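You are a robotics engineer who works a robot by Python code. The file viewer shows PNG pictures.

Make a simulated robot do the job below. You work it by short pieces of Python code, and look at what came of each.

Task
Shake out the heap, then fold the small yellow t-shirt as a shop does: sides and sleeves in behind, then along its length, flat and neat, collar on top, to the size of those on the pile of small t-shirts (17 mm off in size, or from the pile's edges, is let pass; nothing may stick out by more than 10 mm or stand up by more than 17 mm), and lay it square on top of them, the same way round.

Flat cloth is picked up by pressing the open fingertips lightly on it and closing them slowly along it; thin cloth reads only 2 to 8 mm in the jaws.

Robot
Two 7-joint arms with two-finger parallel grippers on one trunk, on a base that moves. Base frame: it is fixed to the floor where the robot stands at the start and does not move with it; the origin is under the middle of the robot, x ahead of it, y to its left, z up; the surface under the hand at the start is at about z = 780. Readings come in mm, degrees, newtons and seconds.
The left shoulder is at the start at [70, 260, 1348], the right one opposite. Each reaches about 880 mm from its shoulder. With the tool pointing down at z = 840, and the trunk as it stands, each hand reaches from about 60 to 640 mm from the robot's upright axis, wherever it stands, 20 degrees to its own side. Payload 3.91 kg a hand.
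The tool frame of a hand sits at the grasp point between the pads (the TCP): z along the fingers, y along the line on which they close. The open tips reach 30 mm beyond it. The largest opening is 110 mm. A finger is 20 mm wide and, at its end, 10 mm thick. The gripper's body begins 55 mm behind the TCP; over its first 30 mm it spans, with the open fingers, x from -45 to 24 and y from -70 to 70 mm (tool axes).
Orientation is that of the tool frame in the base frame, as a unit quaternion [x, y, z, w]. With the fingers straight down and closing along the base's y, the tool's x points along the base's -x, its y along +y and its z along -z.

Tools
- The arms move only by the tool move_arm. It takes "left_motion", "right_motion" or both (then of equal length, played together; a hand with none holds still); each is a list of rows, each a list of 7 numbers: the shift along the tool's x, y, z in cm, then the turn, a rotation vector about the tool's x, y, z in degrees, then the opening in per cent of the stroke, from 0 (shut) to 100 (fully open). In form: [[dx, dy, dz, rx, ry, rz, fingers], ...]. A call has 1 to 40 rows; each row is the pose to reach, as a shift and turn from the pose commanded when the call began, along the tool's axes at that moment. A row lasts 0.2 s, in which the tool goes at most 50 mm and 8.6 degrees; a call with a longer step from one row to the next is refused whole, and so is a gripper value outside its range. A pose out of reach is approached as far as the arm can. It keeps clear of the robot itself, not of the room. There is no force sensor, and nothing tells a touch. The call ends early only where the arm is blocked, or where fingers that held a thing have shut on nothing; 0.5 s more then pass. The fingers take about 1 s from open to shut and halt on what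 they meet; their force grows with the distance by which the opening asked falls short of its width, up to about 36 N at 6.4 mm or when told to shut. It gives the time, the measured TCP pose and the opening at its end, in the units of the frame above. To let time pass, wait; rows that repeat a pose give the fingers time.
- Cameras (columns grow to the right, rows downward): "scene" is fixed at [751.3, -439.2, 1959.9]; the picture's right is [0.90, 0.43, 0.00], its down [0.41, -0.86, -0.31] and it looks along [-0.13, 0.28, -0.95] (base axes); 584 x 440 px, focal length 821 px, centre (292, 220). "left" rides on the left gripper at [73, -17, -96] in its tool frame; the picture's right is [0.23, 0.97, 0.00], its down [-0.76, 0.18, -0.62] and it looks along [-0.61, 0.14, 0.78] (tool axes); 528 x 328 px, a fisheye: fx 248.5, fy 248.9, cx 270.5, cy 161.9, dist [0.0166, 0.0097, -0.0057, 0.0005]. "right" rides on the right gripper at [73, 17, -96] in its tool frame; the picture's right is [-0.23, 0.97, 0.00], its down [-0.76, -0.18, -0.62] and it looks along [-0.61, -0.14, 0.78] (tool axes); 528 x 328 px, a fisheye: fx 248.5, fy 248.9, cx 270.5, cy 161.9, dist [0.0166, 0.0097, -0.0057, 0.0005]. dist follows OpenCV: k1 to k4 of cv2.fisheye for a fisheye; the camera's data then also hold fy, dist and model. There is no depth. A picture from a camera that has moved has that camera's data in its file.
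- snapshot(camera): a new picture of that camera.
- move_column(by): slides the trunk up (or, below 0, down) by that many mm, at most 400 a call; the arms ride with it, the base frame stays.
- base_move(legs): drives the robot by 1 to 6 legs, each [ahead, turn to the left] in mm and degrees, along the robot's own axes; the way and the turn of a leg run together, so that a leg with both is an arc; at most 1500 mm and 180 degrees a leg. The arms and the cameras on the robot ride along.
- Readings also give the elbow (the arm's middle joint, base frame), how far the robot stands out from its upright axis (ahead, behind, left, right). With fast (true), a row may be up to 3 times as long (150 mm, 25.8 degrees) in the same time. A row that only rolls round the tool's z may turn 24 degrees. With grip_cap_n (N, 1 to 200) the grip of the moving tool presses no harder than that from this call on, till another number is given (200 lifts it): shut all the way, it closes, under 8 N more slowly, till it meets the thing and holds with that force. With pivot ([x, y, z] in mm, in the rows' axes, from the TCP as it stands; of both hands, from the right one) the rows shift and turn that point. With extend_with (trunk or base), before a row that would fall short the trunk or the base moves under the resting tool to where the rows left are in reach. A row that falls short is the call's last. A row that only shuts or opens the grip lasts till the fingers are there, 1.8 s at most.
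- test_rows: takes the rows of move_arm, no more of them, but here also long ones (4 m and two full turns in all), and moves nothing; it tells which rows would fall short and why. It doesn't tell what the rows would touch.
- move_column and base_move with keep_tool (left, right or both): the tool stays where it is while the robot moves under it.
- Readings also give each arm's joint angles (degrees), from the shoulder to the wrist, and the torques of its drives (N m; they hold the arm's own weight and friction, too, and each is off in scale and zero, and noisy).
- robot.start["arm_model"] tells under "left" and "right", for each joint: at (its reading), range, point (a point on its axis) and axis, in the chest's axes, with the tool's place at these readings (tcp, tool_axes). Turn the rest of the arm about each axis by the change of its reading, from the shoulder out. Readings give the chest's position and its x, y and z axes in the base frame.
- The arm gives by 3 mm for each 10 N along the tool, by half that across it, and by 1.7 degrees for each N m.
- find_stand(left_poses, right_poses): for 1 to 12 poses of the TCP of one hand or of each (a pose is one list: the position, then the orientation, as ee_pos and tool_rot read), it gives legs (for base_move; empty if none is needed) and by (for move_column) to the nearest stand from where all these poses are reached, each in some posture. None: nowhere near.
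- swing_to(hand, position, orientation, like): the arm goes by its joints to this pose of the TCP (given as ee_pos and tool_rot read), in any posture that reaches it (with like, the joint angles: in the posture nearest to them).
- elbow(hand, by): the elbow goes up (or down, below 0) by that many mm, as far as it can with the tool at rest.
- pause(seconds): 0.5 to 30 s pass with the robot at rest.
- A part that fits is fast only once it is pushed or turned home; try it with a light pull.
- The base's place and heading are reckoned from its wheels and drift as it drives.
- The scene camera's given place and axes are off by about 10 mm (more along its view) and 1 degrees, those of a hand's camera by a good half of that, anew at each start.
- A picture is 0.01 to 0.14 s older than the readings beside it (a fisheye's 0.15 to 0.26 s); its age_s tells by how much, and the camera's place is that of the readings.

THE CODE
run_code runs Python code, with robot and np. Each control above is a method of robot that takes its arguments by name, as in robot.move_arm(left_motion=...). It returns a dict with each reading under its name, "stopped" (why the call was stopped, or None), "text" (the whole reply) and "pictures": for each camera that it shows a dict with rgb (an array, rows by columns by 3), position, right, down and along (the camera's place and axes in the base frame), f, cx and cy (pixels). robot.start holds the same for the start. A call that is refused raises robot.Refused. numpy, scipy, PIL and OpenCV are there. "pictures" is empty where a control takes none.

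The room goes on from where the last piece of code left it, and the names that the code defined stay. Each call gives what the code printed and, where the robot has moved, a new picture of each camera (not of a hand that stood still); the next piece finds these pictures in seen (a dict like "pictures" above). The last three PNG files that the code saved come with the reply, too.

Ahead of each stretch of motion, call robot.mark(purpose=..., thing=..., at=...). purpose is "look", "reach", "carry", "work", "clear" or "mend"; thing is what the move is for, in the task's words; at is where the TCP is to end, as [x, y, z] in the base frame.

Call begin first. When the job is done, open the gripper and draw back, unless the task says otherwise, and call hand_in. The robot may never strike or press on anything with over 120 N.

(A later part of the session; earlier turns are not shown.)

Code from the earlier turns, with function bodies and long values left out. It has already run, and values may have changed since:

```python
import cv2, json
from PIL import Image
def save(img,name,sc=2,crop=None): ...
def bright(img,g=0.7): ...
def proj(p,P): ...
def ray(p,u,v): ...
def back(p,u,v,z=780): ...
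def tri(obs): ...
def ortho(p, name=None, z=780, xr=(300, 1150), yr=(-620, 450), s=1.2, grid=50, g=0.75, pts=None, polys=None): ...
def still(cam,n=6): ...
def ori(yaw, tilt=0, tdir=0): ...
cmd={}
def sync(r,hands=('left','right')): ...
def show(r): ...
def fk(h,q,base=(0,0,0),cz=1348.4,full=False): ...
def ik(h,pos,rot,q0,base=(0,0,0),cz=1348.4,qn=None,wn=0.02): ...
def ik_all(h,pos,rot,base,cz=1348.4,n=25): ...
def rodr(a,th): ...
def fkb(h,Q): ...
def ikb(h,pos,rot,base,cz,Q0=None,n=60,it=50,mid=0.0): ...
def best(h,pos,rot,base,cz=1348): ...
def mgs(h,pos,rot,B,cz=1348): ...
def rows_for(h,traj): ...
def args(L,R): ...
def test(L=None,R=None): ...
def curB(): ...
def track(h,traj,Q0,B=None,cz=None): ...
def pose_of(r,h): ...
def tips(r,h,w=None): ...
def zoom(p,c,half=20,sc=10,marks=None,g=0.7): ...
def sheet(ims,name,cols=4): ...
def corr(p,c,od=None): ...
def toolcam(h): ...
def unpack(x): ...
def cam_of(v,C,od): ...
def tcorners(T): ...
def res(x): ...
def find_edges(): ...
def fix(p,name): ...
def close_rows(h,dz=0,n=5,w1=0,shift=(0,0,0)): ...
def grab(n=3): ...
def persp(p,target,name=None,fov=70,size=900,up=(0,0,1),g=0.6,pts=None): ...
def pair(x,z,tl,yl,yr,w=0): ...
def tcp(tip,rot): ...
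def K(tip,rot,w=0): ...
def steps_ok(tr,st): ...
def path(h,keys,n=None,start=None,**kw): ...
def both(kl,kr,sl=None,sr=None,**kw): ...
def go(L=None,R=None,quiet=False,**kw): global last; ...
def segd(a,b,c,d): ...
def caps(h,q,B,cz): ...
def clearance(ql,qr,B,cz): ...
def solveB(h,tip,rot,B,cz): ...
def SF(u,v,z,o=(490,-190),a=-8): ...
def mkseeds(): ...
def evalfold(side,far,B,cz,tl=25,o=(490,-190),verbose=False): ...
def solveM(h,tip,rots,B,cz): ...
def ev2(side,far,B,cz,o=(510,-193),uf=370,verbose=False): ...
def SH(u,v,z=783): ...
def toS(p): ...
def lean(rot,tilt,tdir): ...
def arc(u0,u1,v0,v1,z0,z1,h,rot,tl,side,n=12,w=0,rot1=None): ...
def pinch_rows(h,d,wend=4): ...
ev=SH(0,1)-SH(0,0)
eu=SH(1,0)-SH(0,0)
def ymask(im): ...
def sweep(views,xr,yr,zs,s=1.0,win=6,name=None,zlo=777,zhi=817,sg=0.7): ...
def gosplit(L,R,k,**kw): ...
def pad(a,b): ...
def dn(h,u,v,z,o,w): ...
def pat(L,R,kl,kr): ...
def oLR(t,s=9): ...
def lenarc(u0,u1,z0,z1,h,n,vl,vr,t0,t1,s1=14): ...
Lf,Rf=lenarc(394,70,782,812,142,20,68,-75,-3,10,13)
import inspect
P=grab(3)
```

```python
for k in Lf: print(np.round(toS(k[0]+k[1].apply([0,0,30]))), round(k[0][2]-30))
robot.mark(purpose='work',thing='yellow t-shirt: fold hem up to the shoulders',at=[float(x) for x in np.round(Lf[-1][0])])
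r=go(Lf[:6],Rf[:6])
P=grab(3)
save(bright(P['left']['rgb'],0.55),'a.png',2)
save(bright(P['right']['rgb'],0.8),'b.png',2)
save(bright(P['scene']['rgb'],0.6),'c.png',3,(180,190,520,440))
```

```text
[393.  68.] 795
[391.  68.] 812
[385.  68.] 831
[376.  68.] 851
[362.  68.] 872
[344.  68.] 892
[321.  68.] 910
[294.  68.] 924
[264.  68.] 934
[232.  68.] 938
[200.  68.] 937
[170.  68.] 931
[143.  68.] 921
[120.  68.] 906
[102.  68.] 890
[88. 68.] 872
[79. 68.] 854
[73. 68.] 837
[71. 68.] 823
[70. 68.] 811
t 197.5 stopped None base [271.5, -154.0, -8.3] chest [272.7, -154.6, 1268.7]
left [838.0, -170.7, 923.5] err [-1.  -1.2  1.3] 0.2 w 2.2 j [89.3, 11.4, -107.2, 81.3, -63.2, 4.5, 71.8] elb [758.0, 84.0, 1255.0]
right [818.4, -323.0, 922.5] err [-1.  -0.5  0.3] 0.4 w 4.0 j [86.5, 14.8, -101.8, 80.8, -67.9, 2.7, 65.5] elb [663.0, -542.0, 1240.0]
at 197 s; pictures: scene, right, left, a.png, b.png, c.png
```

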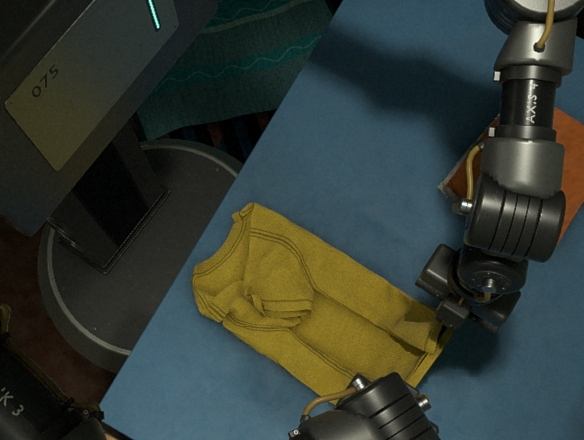

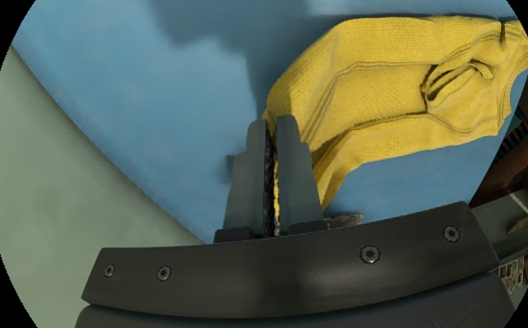

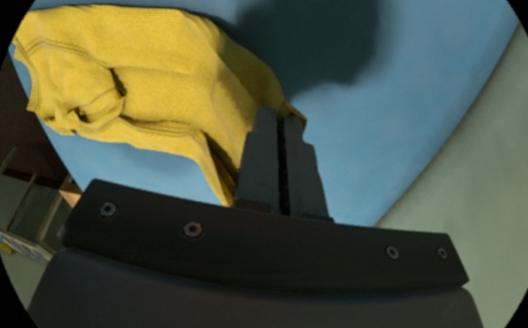

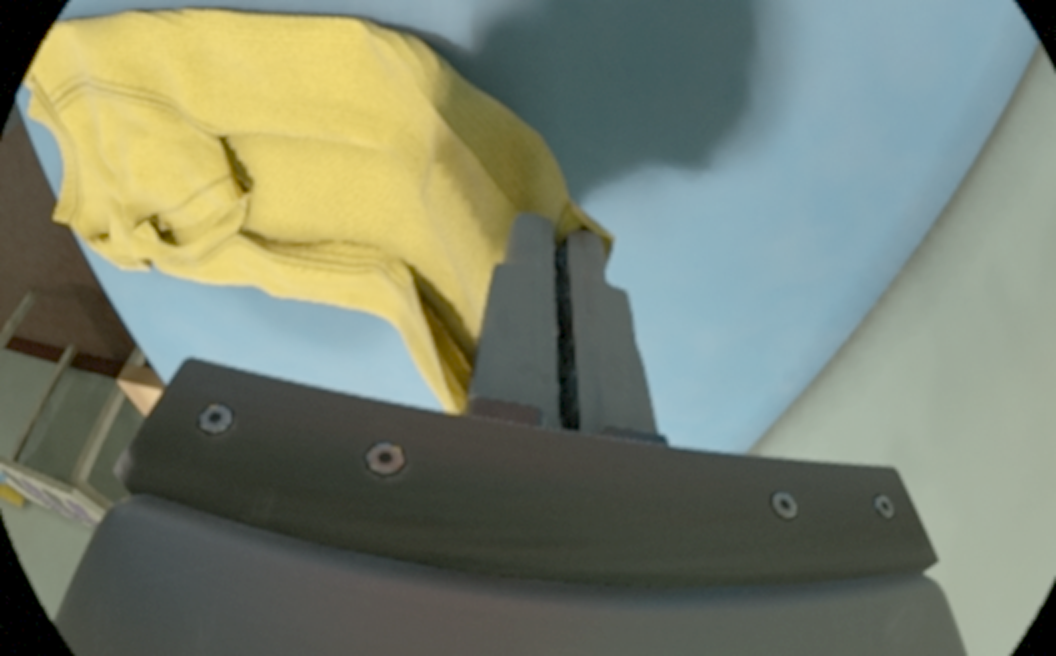

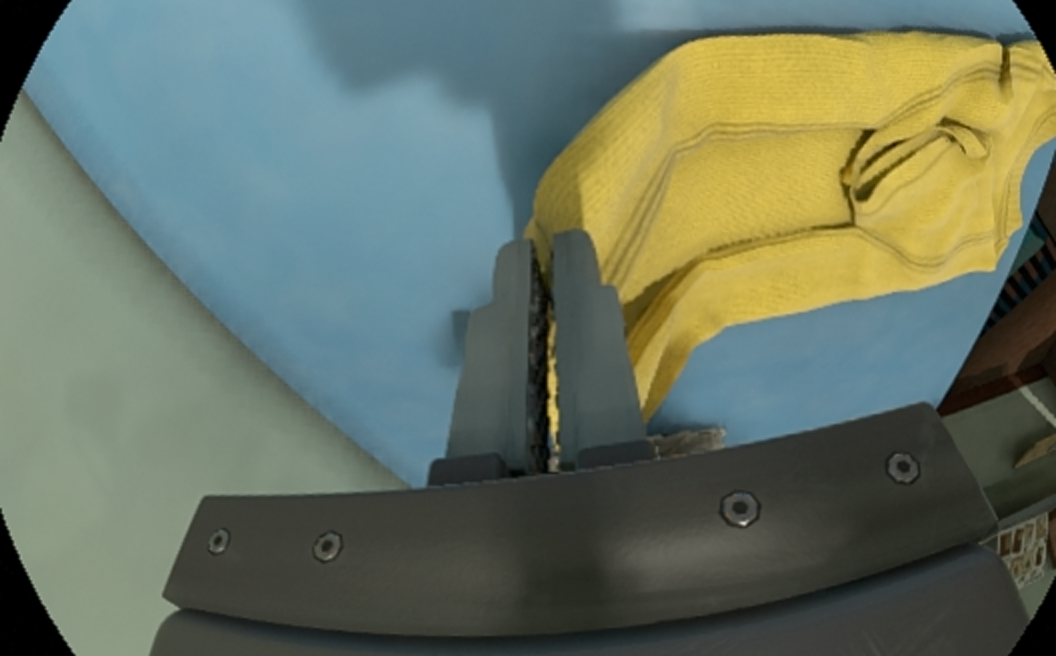

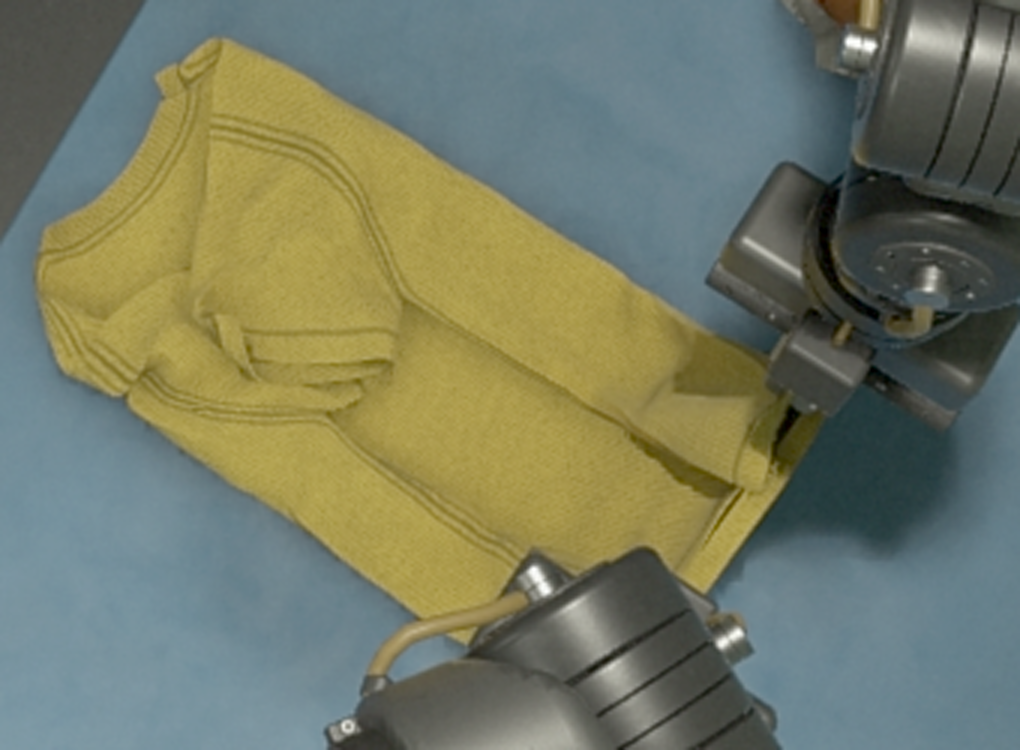

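```python
r=go(Lf[6:16],Rf[6:16])
P=grab(3)
save(bright(P['left']['rgb'],0.55),'a.png',2)
save(bright(P['right']['rgb'],0.8),'b.png',2)
save(bright(P['scene']['rgb'],0.6),'c.png',3,(140,150,480,440))
```

```text
t 200.7 stopped None base [271.5, -154.0, -8.3] chest [272.5, -154.5, 1268.9]
left [581.7, -135.9, 901.9] err [-0.1 -0.6  0.2] 0.2 w 2.2 j [85.2, 4.3, -115.7, 137.5, -70.7, -36.2, 129.2] elb [752.0, 39.0, 1224.0]
right [561.2, -293.0, 902.8] err [-0.6 -1.1  1.1] 0.4 w 4.0 j [84.1, 11.9, -115.2, 140.4, -70.0, -37.1, 121.6] elb [666.0, -526.0, 1217.0]
at 201 s; pictures: scene, right, left, a.png, b.png, c.png
```

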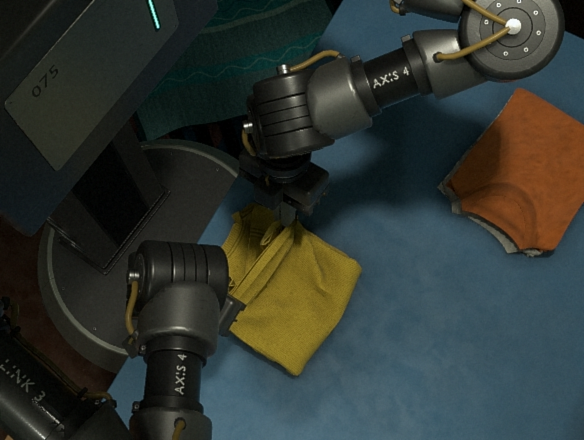

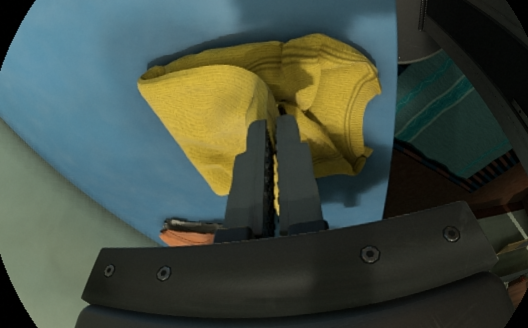

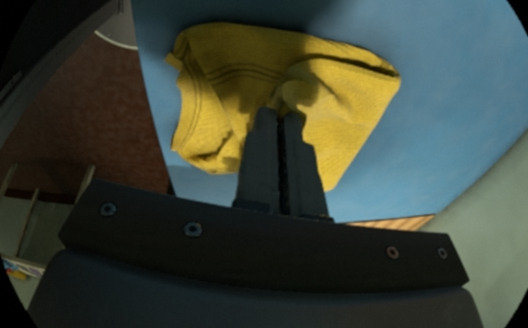

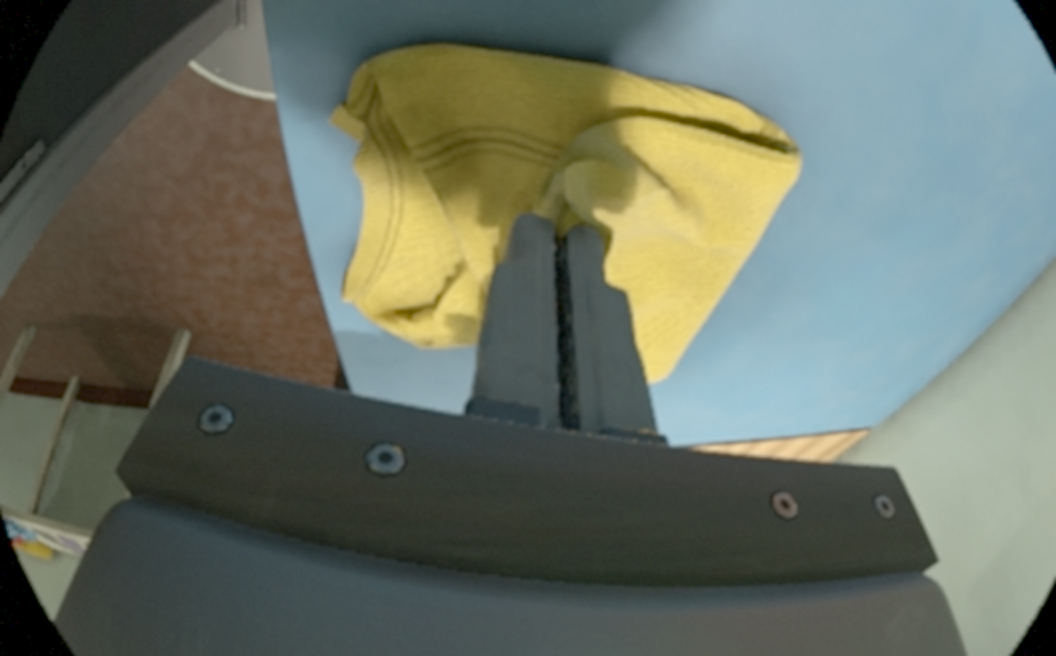

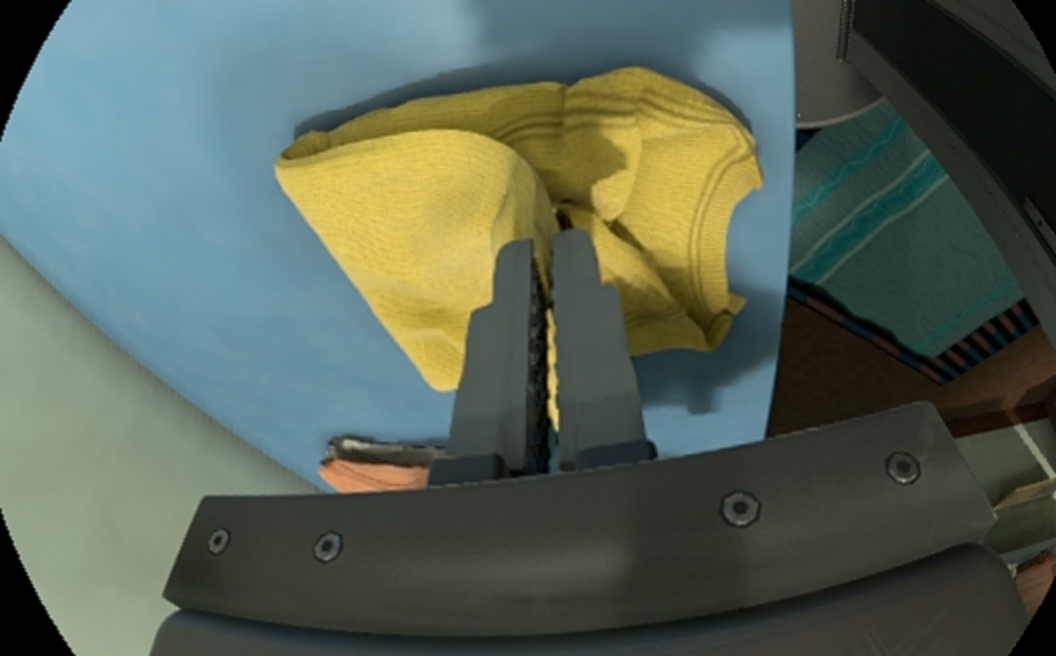

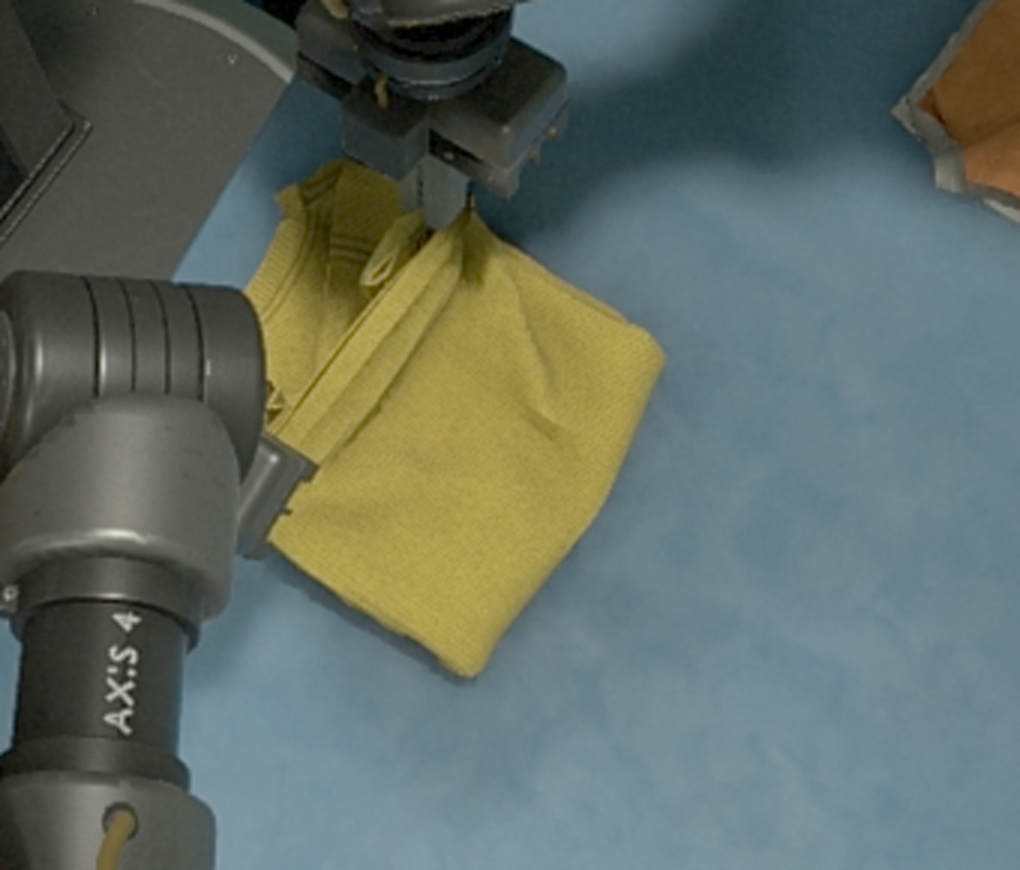

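```python
print({h:(np.round(cmd[h][0],1),cmd[h][2]) for h in cmd})
def orthoS(p,name,z=790,ur=(-30,280),vr=(-140,130),s=3,g=0.65,grid=20):
    H=int((ur[1]-ur[0])*s);W=int((vr[1]-vr[0])*s)
    U=ur[1]-np.arange(H)/s; V=vr[1]-np.arange(W)/s
    o=SH(0,0,z)
    Pw=o[None,None,:]+U[:,None,None]*np.array(eu)[None,None,:]+V[None,:,None]*np.array(ev)[None,None,:]
    uv=proj(p,Pw).astype(np.float32)
    im=cv2.remap(bright(p['rgb'],g),uv[...,0],uv[...,1],cv2.INTER_CUBIC); ov=im.copy()
    us=range(int(np.ceil(ur[0]/grid))*grid,ur[1]+1,grid); vs=range(int(np.ceil(vr[0]/grid))*grid,vr[1]+1,grid)
    for u in us: cv2.line(ov,(0,int((ur[1]-u)*s)),(W,int((ur[1]-u)*s)),(255,255,255),1)
    for v in vs: cv2.line(ov,(int((vr[1]-v)*s),0),(int((vr[1]-v)*s),H),(255,255,255),1)
    im=cv2.addWeighted(ov,0.2,im,0.8,0)
    for u in us: cv2.putText(im,str(u),(2,int((ur[1]-u)*s)-2),0,0.42,(255,255,255),1)
    for v in vs: cv2.putText(im,str(v),(int((vr[1]-v)*s)+1,12),0,0.42,(255,255,255),1)
    Image.fromarray(im).save(name)
P=grab(3)
orthoS(P['scene'],'a.png',z=790)
orthoS(P['left'],'b.png',z=790)
orthoS(P['right'],'c.png',z=790,g=0.85)
```

```text
{'left': (array([ 581.8, -135.3,  901.7]), 0), 'right': (array([ 561.8, -291.9,  901.7]), 0)}
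at 201 s; pictures: a.png, b.png, c.png
```

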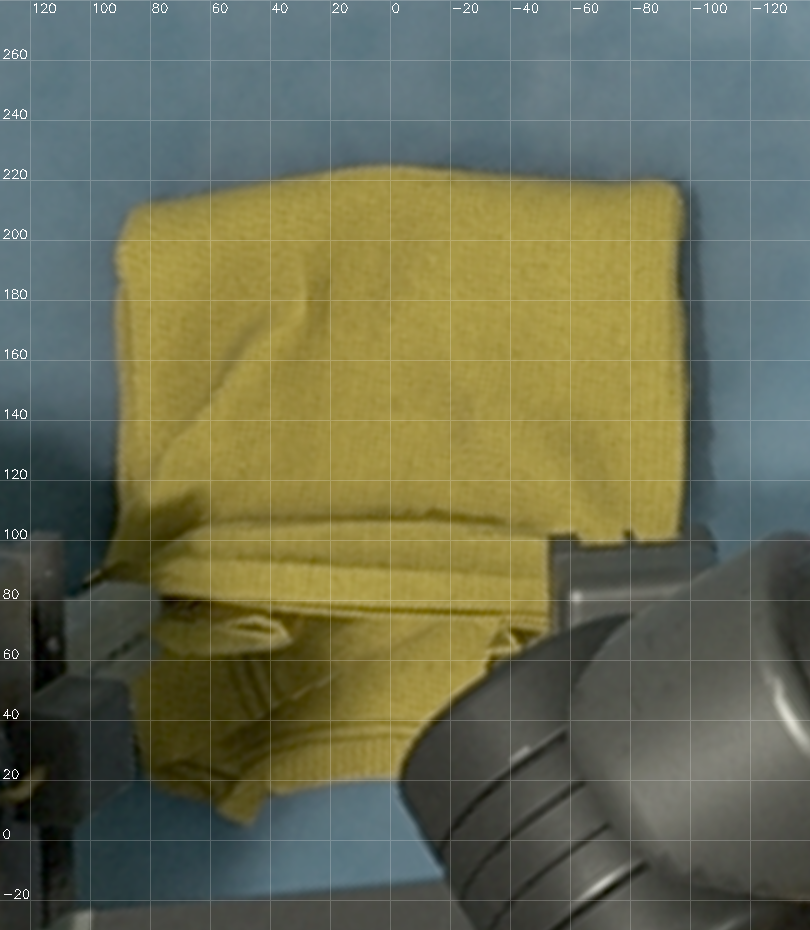

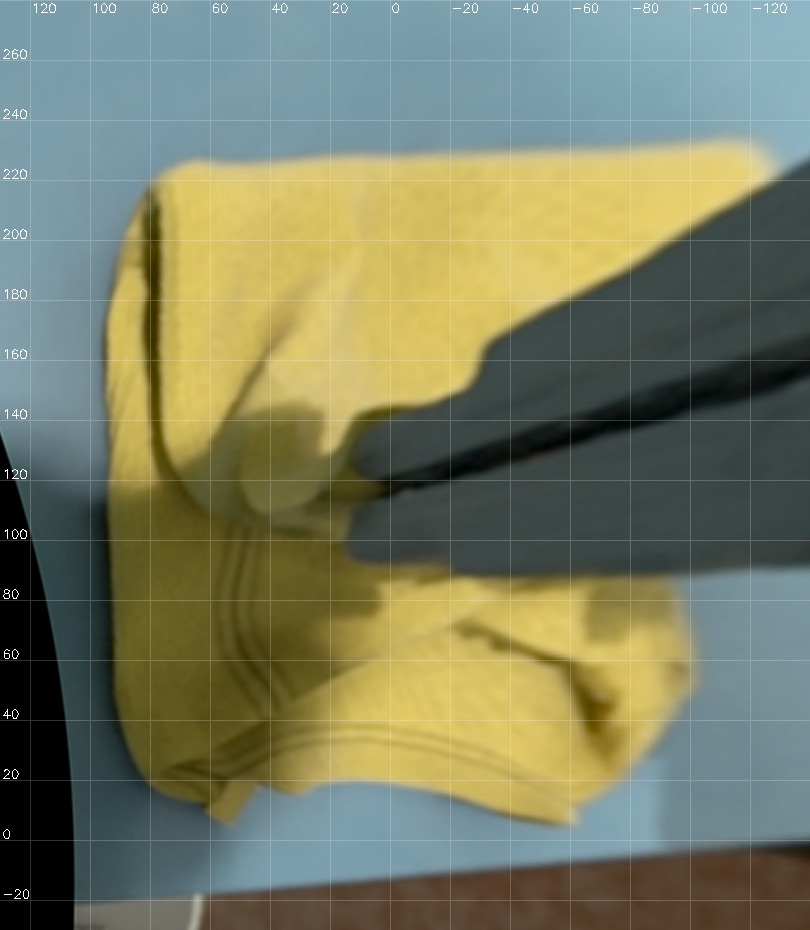

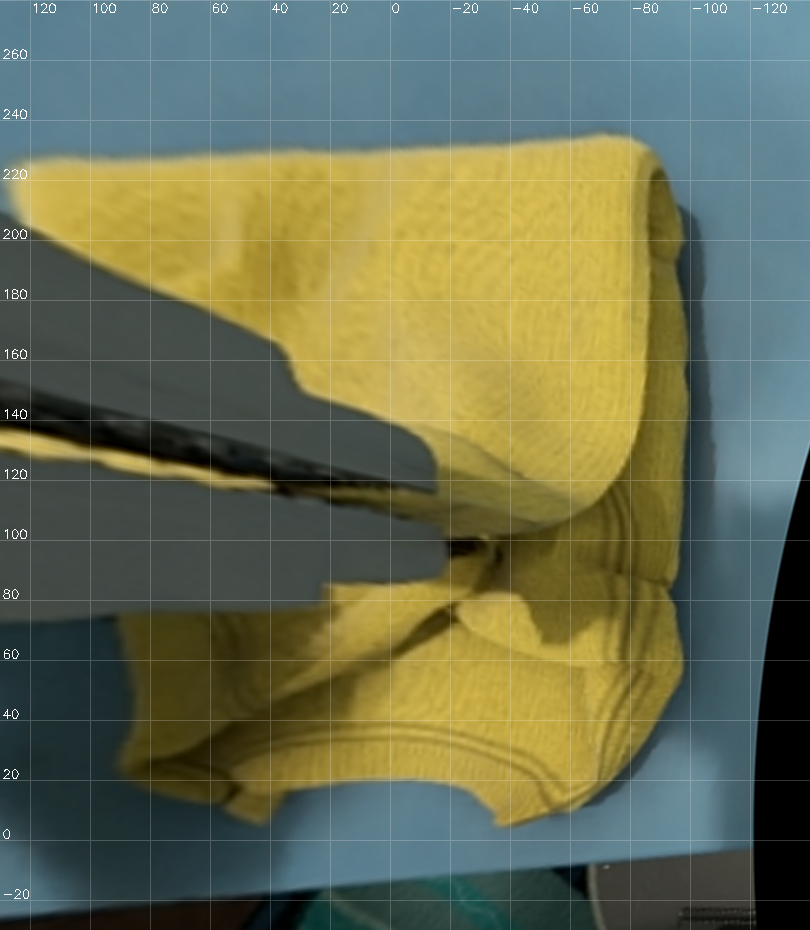

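```python
def fr(u,z,t=10,s=13,vl=69,vr=-77,w=0):
    a,b=oLR(t,s); return K(SH(u,vl,z),a,w),K(SH(u,vr,z),b,w)
rows=[fr(78,855,9.5),fr(69,838),fr(62,822),fr(58,811),fr(57,807)]
L=[a for a,b in rows];R=[b for a,b in rows]
t=test(L,R); print(t['text'])
if 'fall short' not in t['text']:
    r=go(L,R)
    P=grab(3)
    orthoS(P['scene'],'a.png',z=795)
    save(bright(P['left']['rgb'],0.55),'b.png',2)
    save(bright(P['right']['rgb'],0.8),'c.png',2)
```

```text
every row is in reach
every row is in reach
t 202.2 stopped None base [271.5, -154.0, -8.3] chest [272.4, -154.6, 1268.8]
left [549.6, -130.1, 835.7] err [-0.5 -0.1 -0.1] 0.3 w 2.2 j [74.9, 0.7, -125.1, 132.8, -69.4, -51.0, 128.8] elb [733.0, 20.0, 1153.0]
right [529.6, -288.6, 836.2] err [-0.3 -0.4  0.4] 0.1 w 4.0 j [73.1, 9.6, -122.9, 135.3, -68.2, -52.1, 118.4] elb [651.0, -510.0, 1143.0]
at 203 s; pictures: scene, right, left, a.png, b.png, c.png
```

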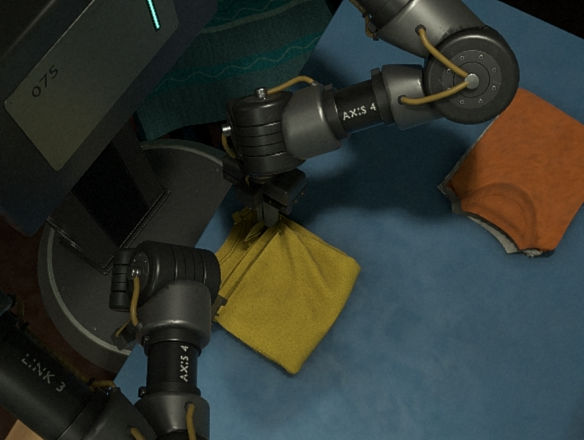

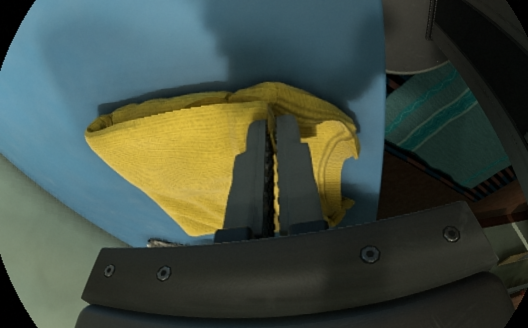

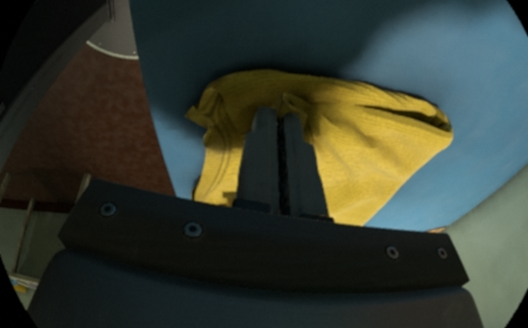

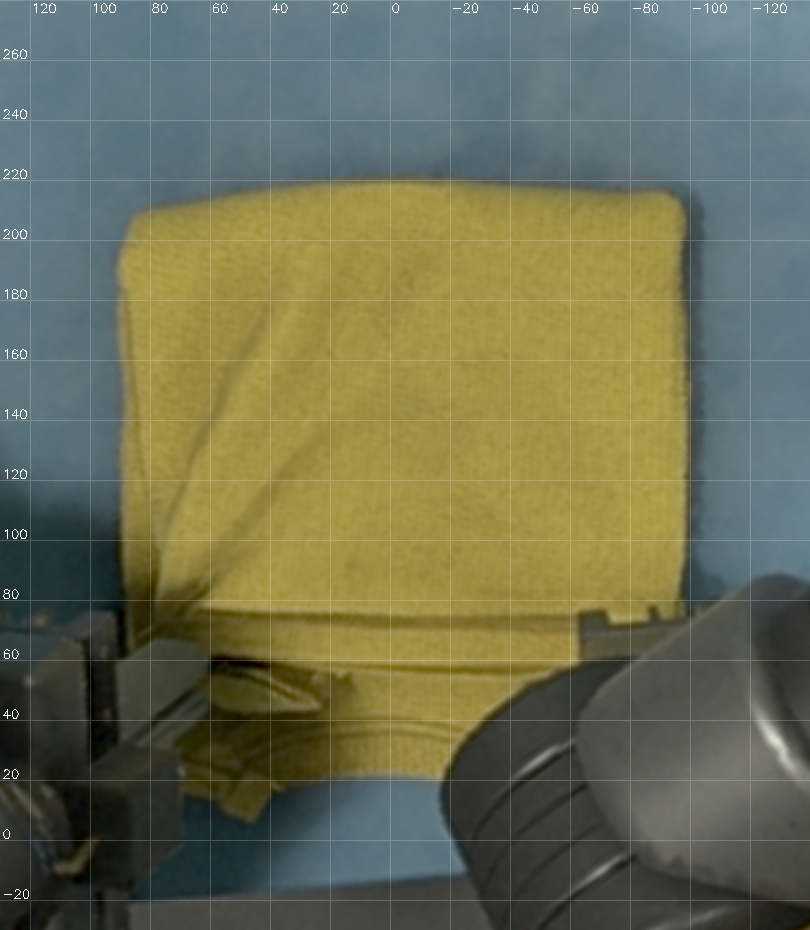

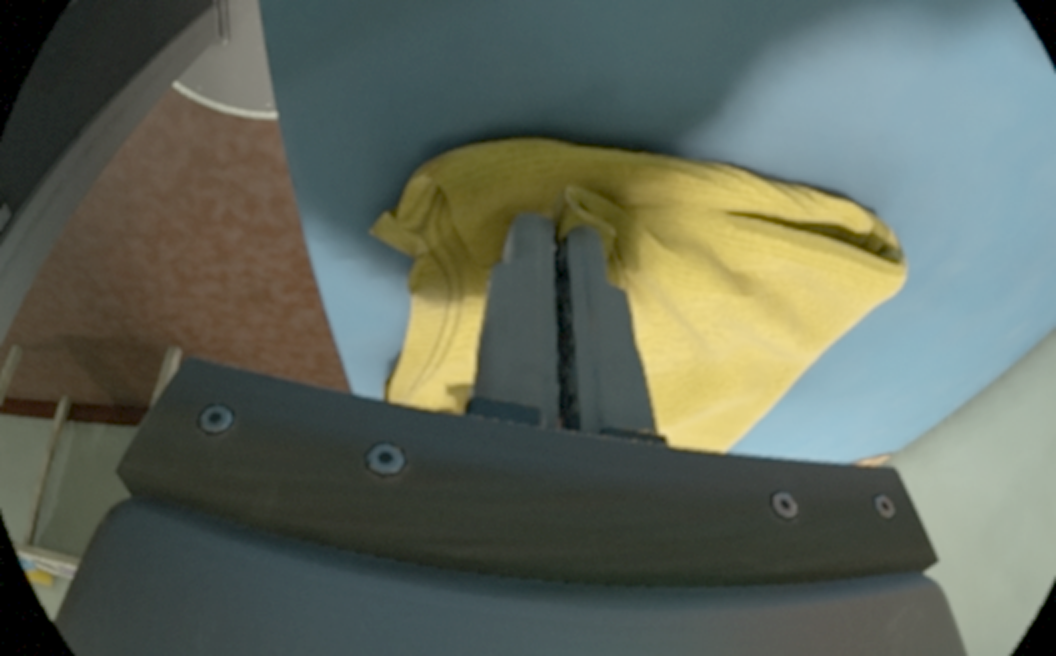

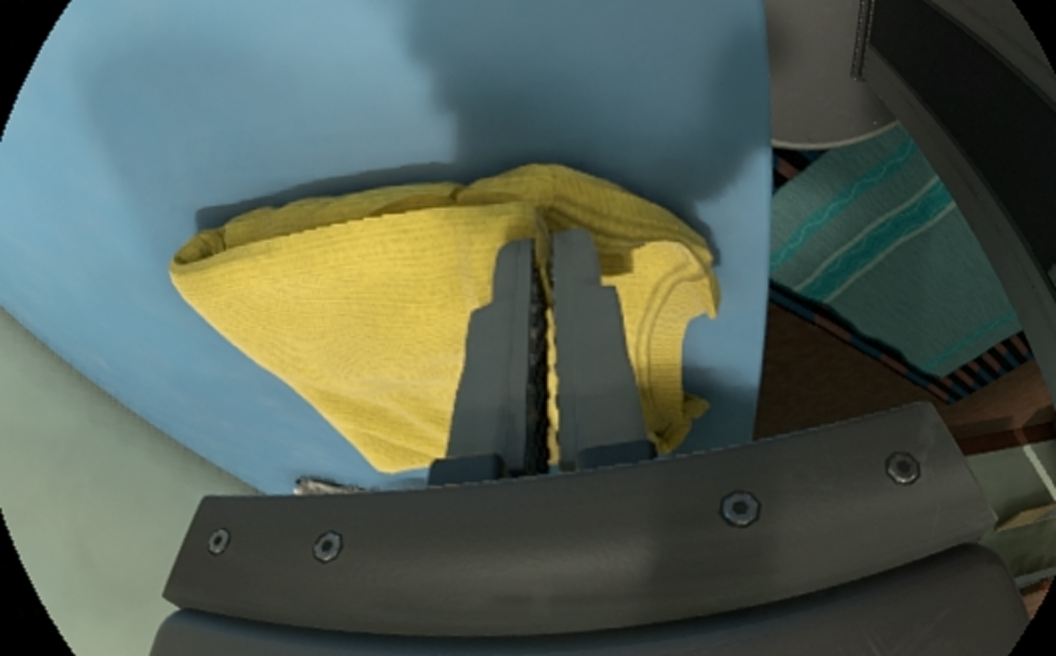

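```python
rows=[fr(50,807,9,w=16),fr(45,807,8,w=24),fr(34,806,6,w=24),fr(24,806,4,w=24),fr(18,812,3,w=24),fr(18,830,2,w=28),fr(30,856,1,w=40)]
L=[a for a,b in rows];R=[b for a,b in rows]
a,b=fr(135,885,0,s=11,vl=72,vr=-80,w=70)
L2,R2=both([a],[b],sl=L[-1],sr=R[-1])
L+=L2;R+=R2
t=test(L,R); print(t['text'],len(L))
if 'fall short' not in t['text']:
    robot.mark(purpose='clear',thing='hem of the yellow t-shirt',at=[float(x) for x in np.round(L[-1][0])])
    r=go(L,R)
    P=grab(3)
    orthoS(P['scene'],'a.png',z=795)
    save(bright(P['left']['rgb'],0.55),'b.png',2)
    save(bright(P['right']['rgb'],0.8),'c.png',2)
```

```text
every row is in reach
every row is in reach 11
t 208.7 stopped None base [271.5, -154.0, -8.3] chest [272.2, -154.7, 1269.4]
left [633.0, -139.1, 914.6] err [ 0.2 -0.5  0.2] 0.2 w 70.0 j [88.3, 13.9, -111.3, 126.8, -62.5, -18.1, 108.8] elb [758.0, 102.0, 1247.0]
right [611.4, -301.3, 915.1] err [-0.6 -0.6  0.7] 0.4 w 70.0 j [87.3, 19.7, -110.2, 128.7, -63.4, -17.7, 103.4] elb [651.0, -573.0, 1242.0]
at 209 s; pictures: scene, right, left, a.png, b.png, c.png
```

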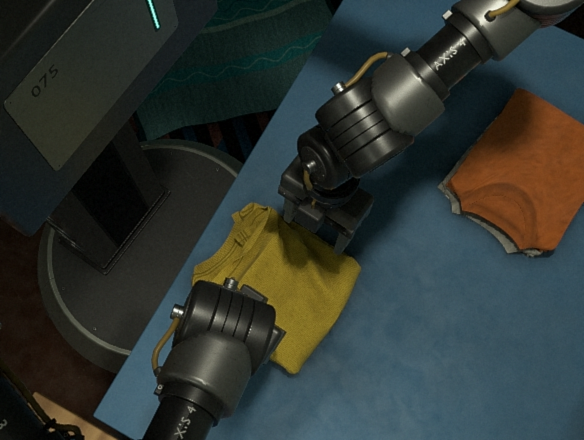

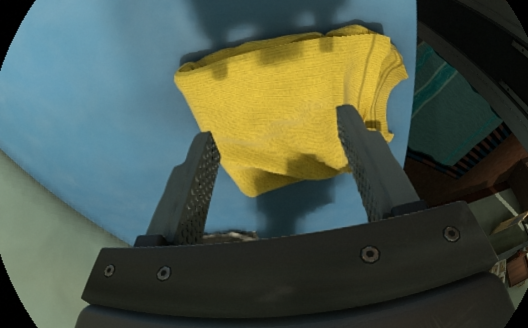

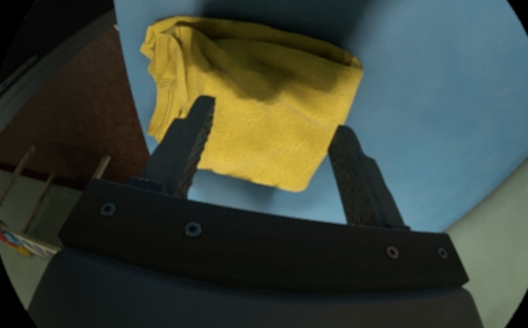

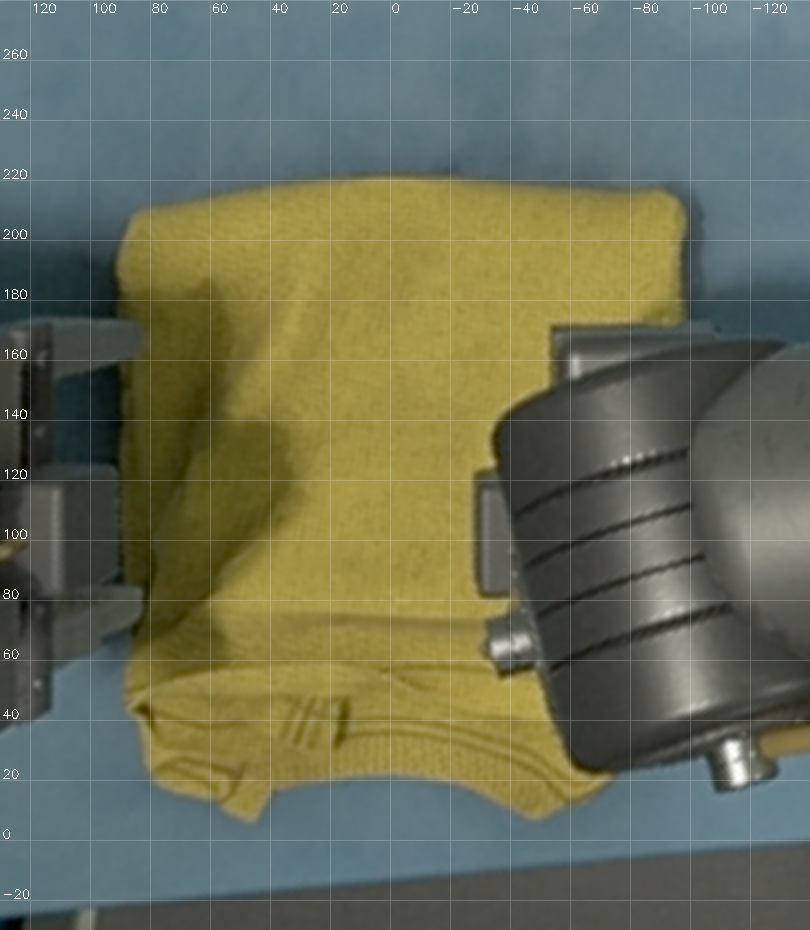

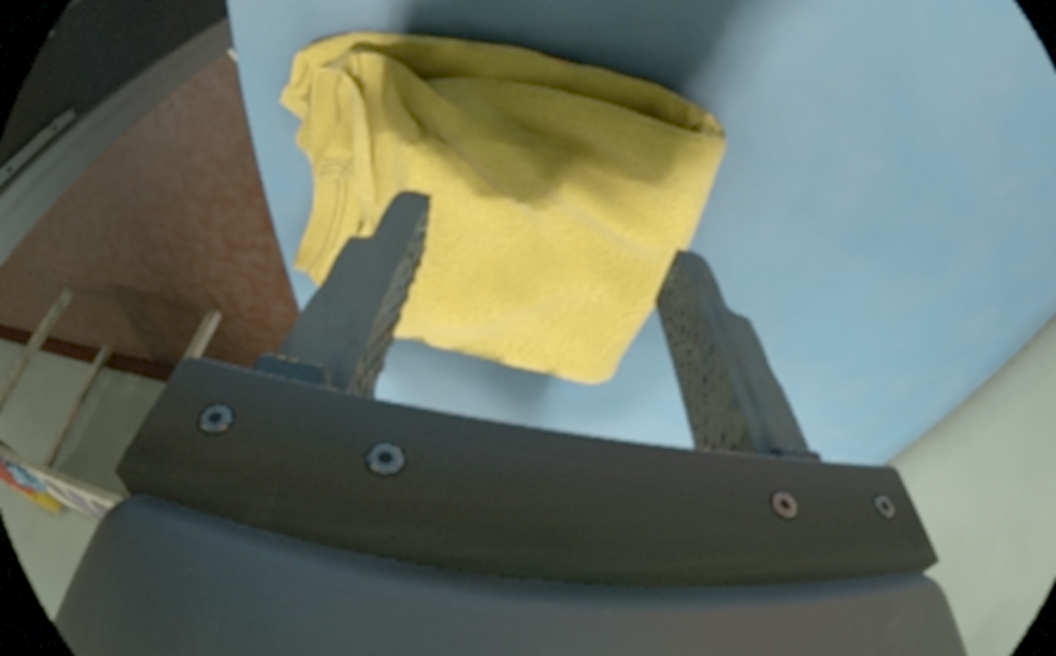

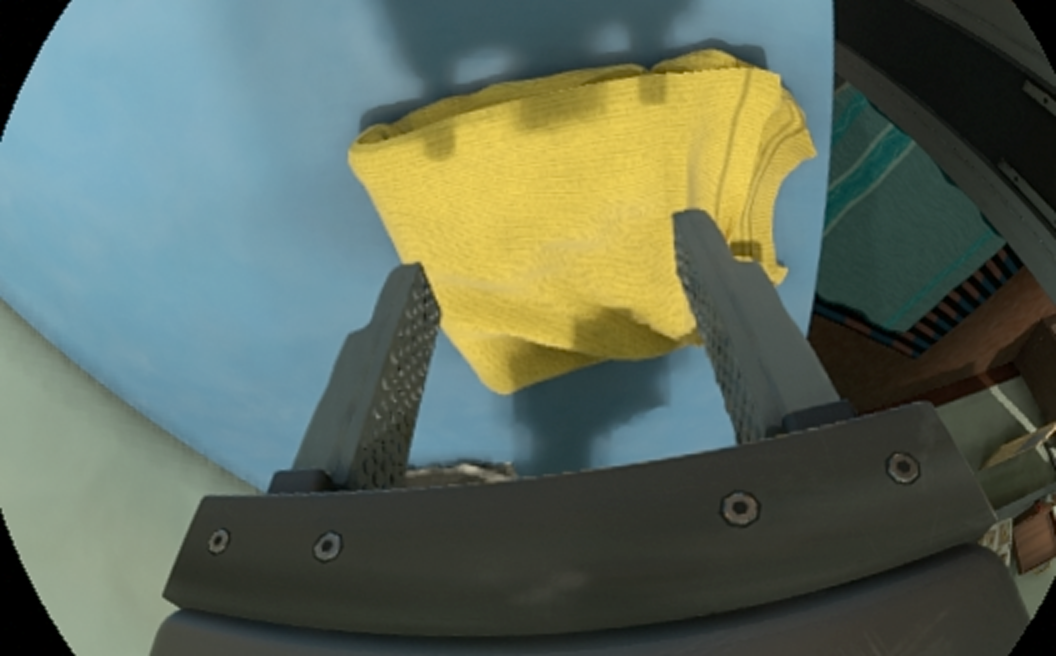

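```python
PK=P
Z,c=sweep([P['left'],P['right'],P['scene']],(470,740),(-335,-95),np.arange(776,832,1.5),name='a.png',zhi=827)
orthoS(P['left'],'b.png',z=803,g=0.55)
orthoS(P['right'],'c.png',z=803,g=0.85)
```

```text
at 209 s; pictures: a.png, b.png, c.png
```

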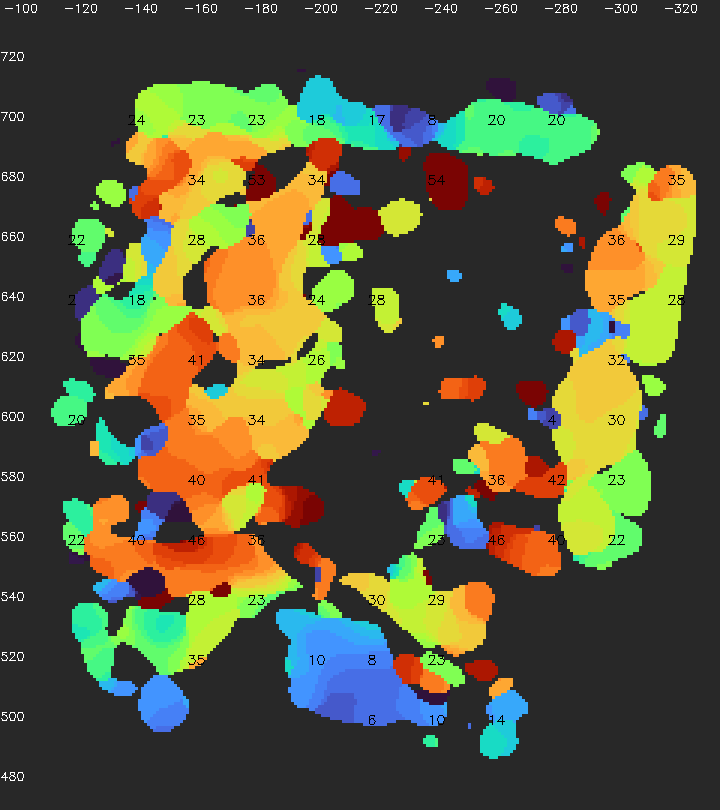

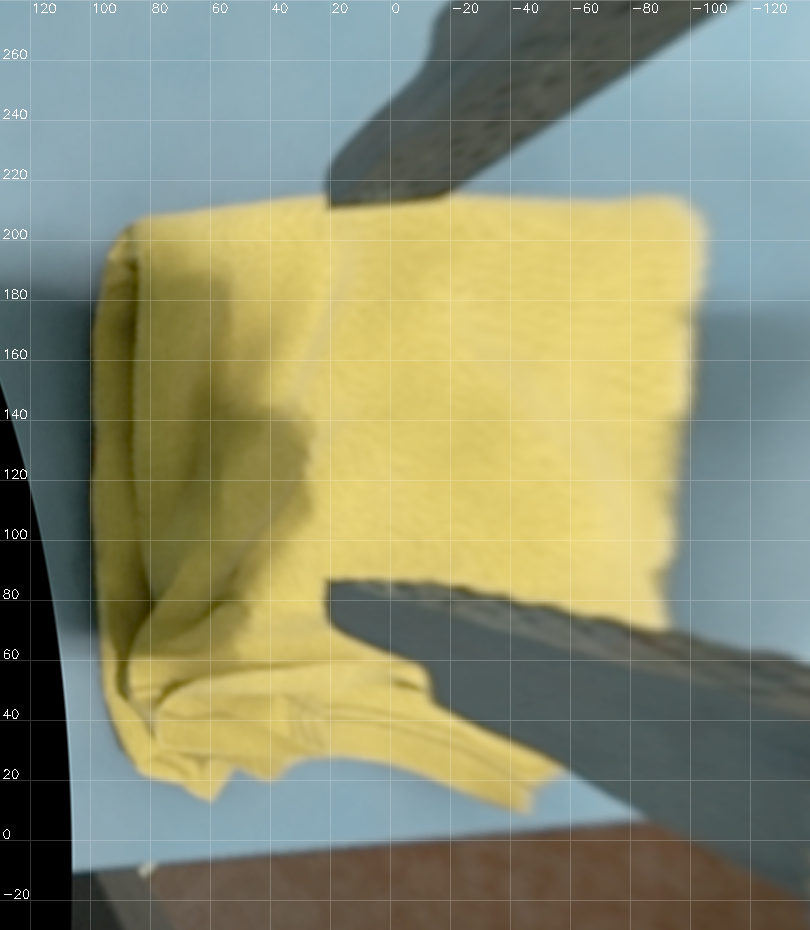

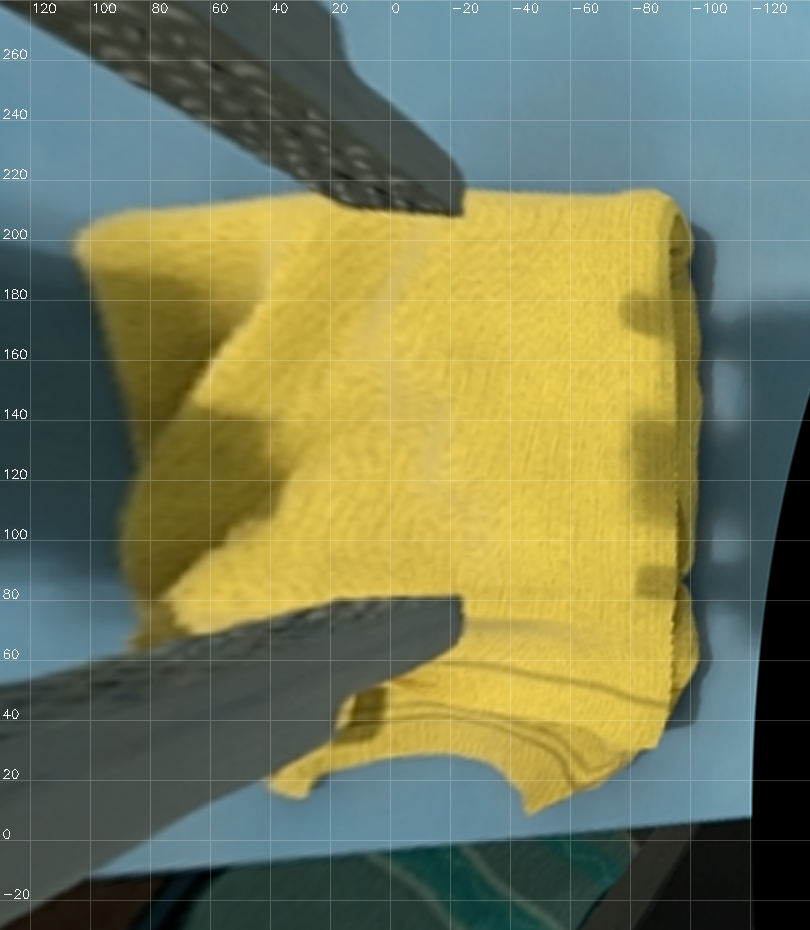

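```python
P=grab(6)
def enh(img,g=0.6):
    a=bright(img,g); lab=cv2.cvtColor(a,cv2.COLOR_RGB2LAB); lab[...,0]=cv2.createCLAHE(3.0,(6,6)).apply(lab[...,0]); return cv2.cvtColor(lab,cv2.COLOR_LAB2RGB)
save(enh(P['left']['rgb']),'a.png',6,(130,5,290,150))
save(enh(P['scene']['rgb']),'b.png',7,(185,195,315,310))
save(enh(P['right']['rgb'],0.9),'c.png',6,(280,15,420,190))
```

```text
at 209 s; pictures: a.png, b.png, c.png
```

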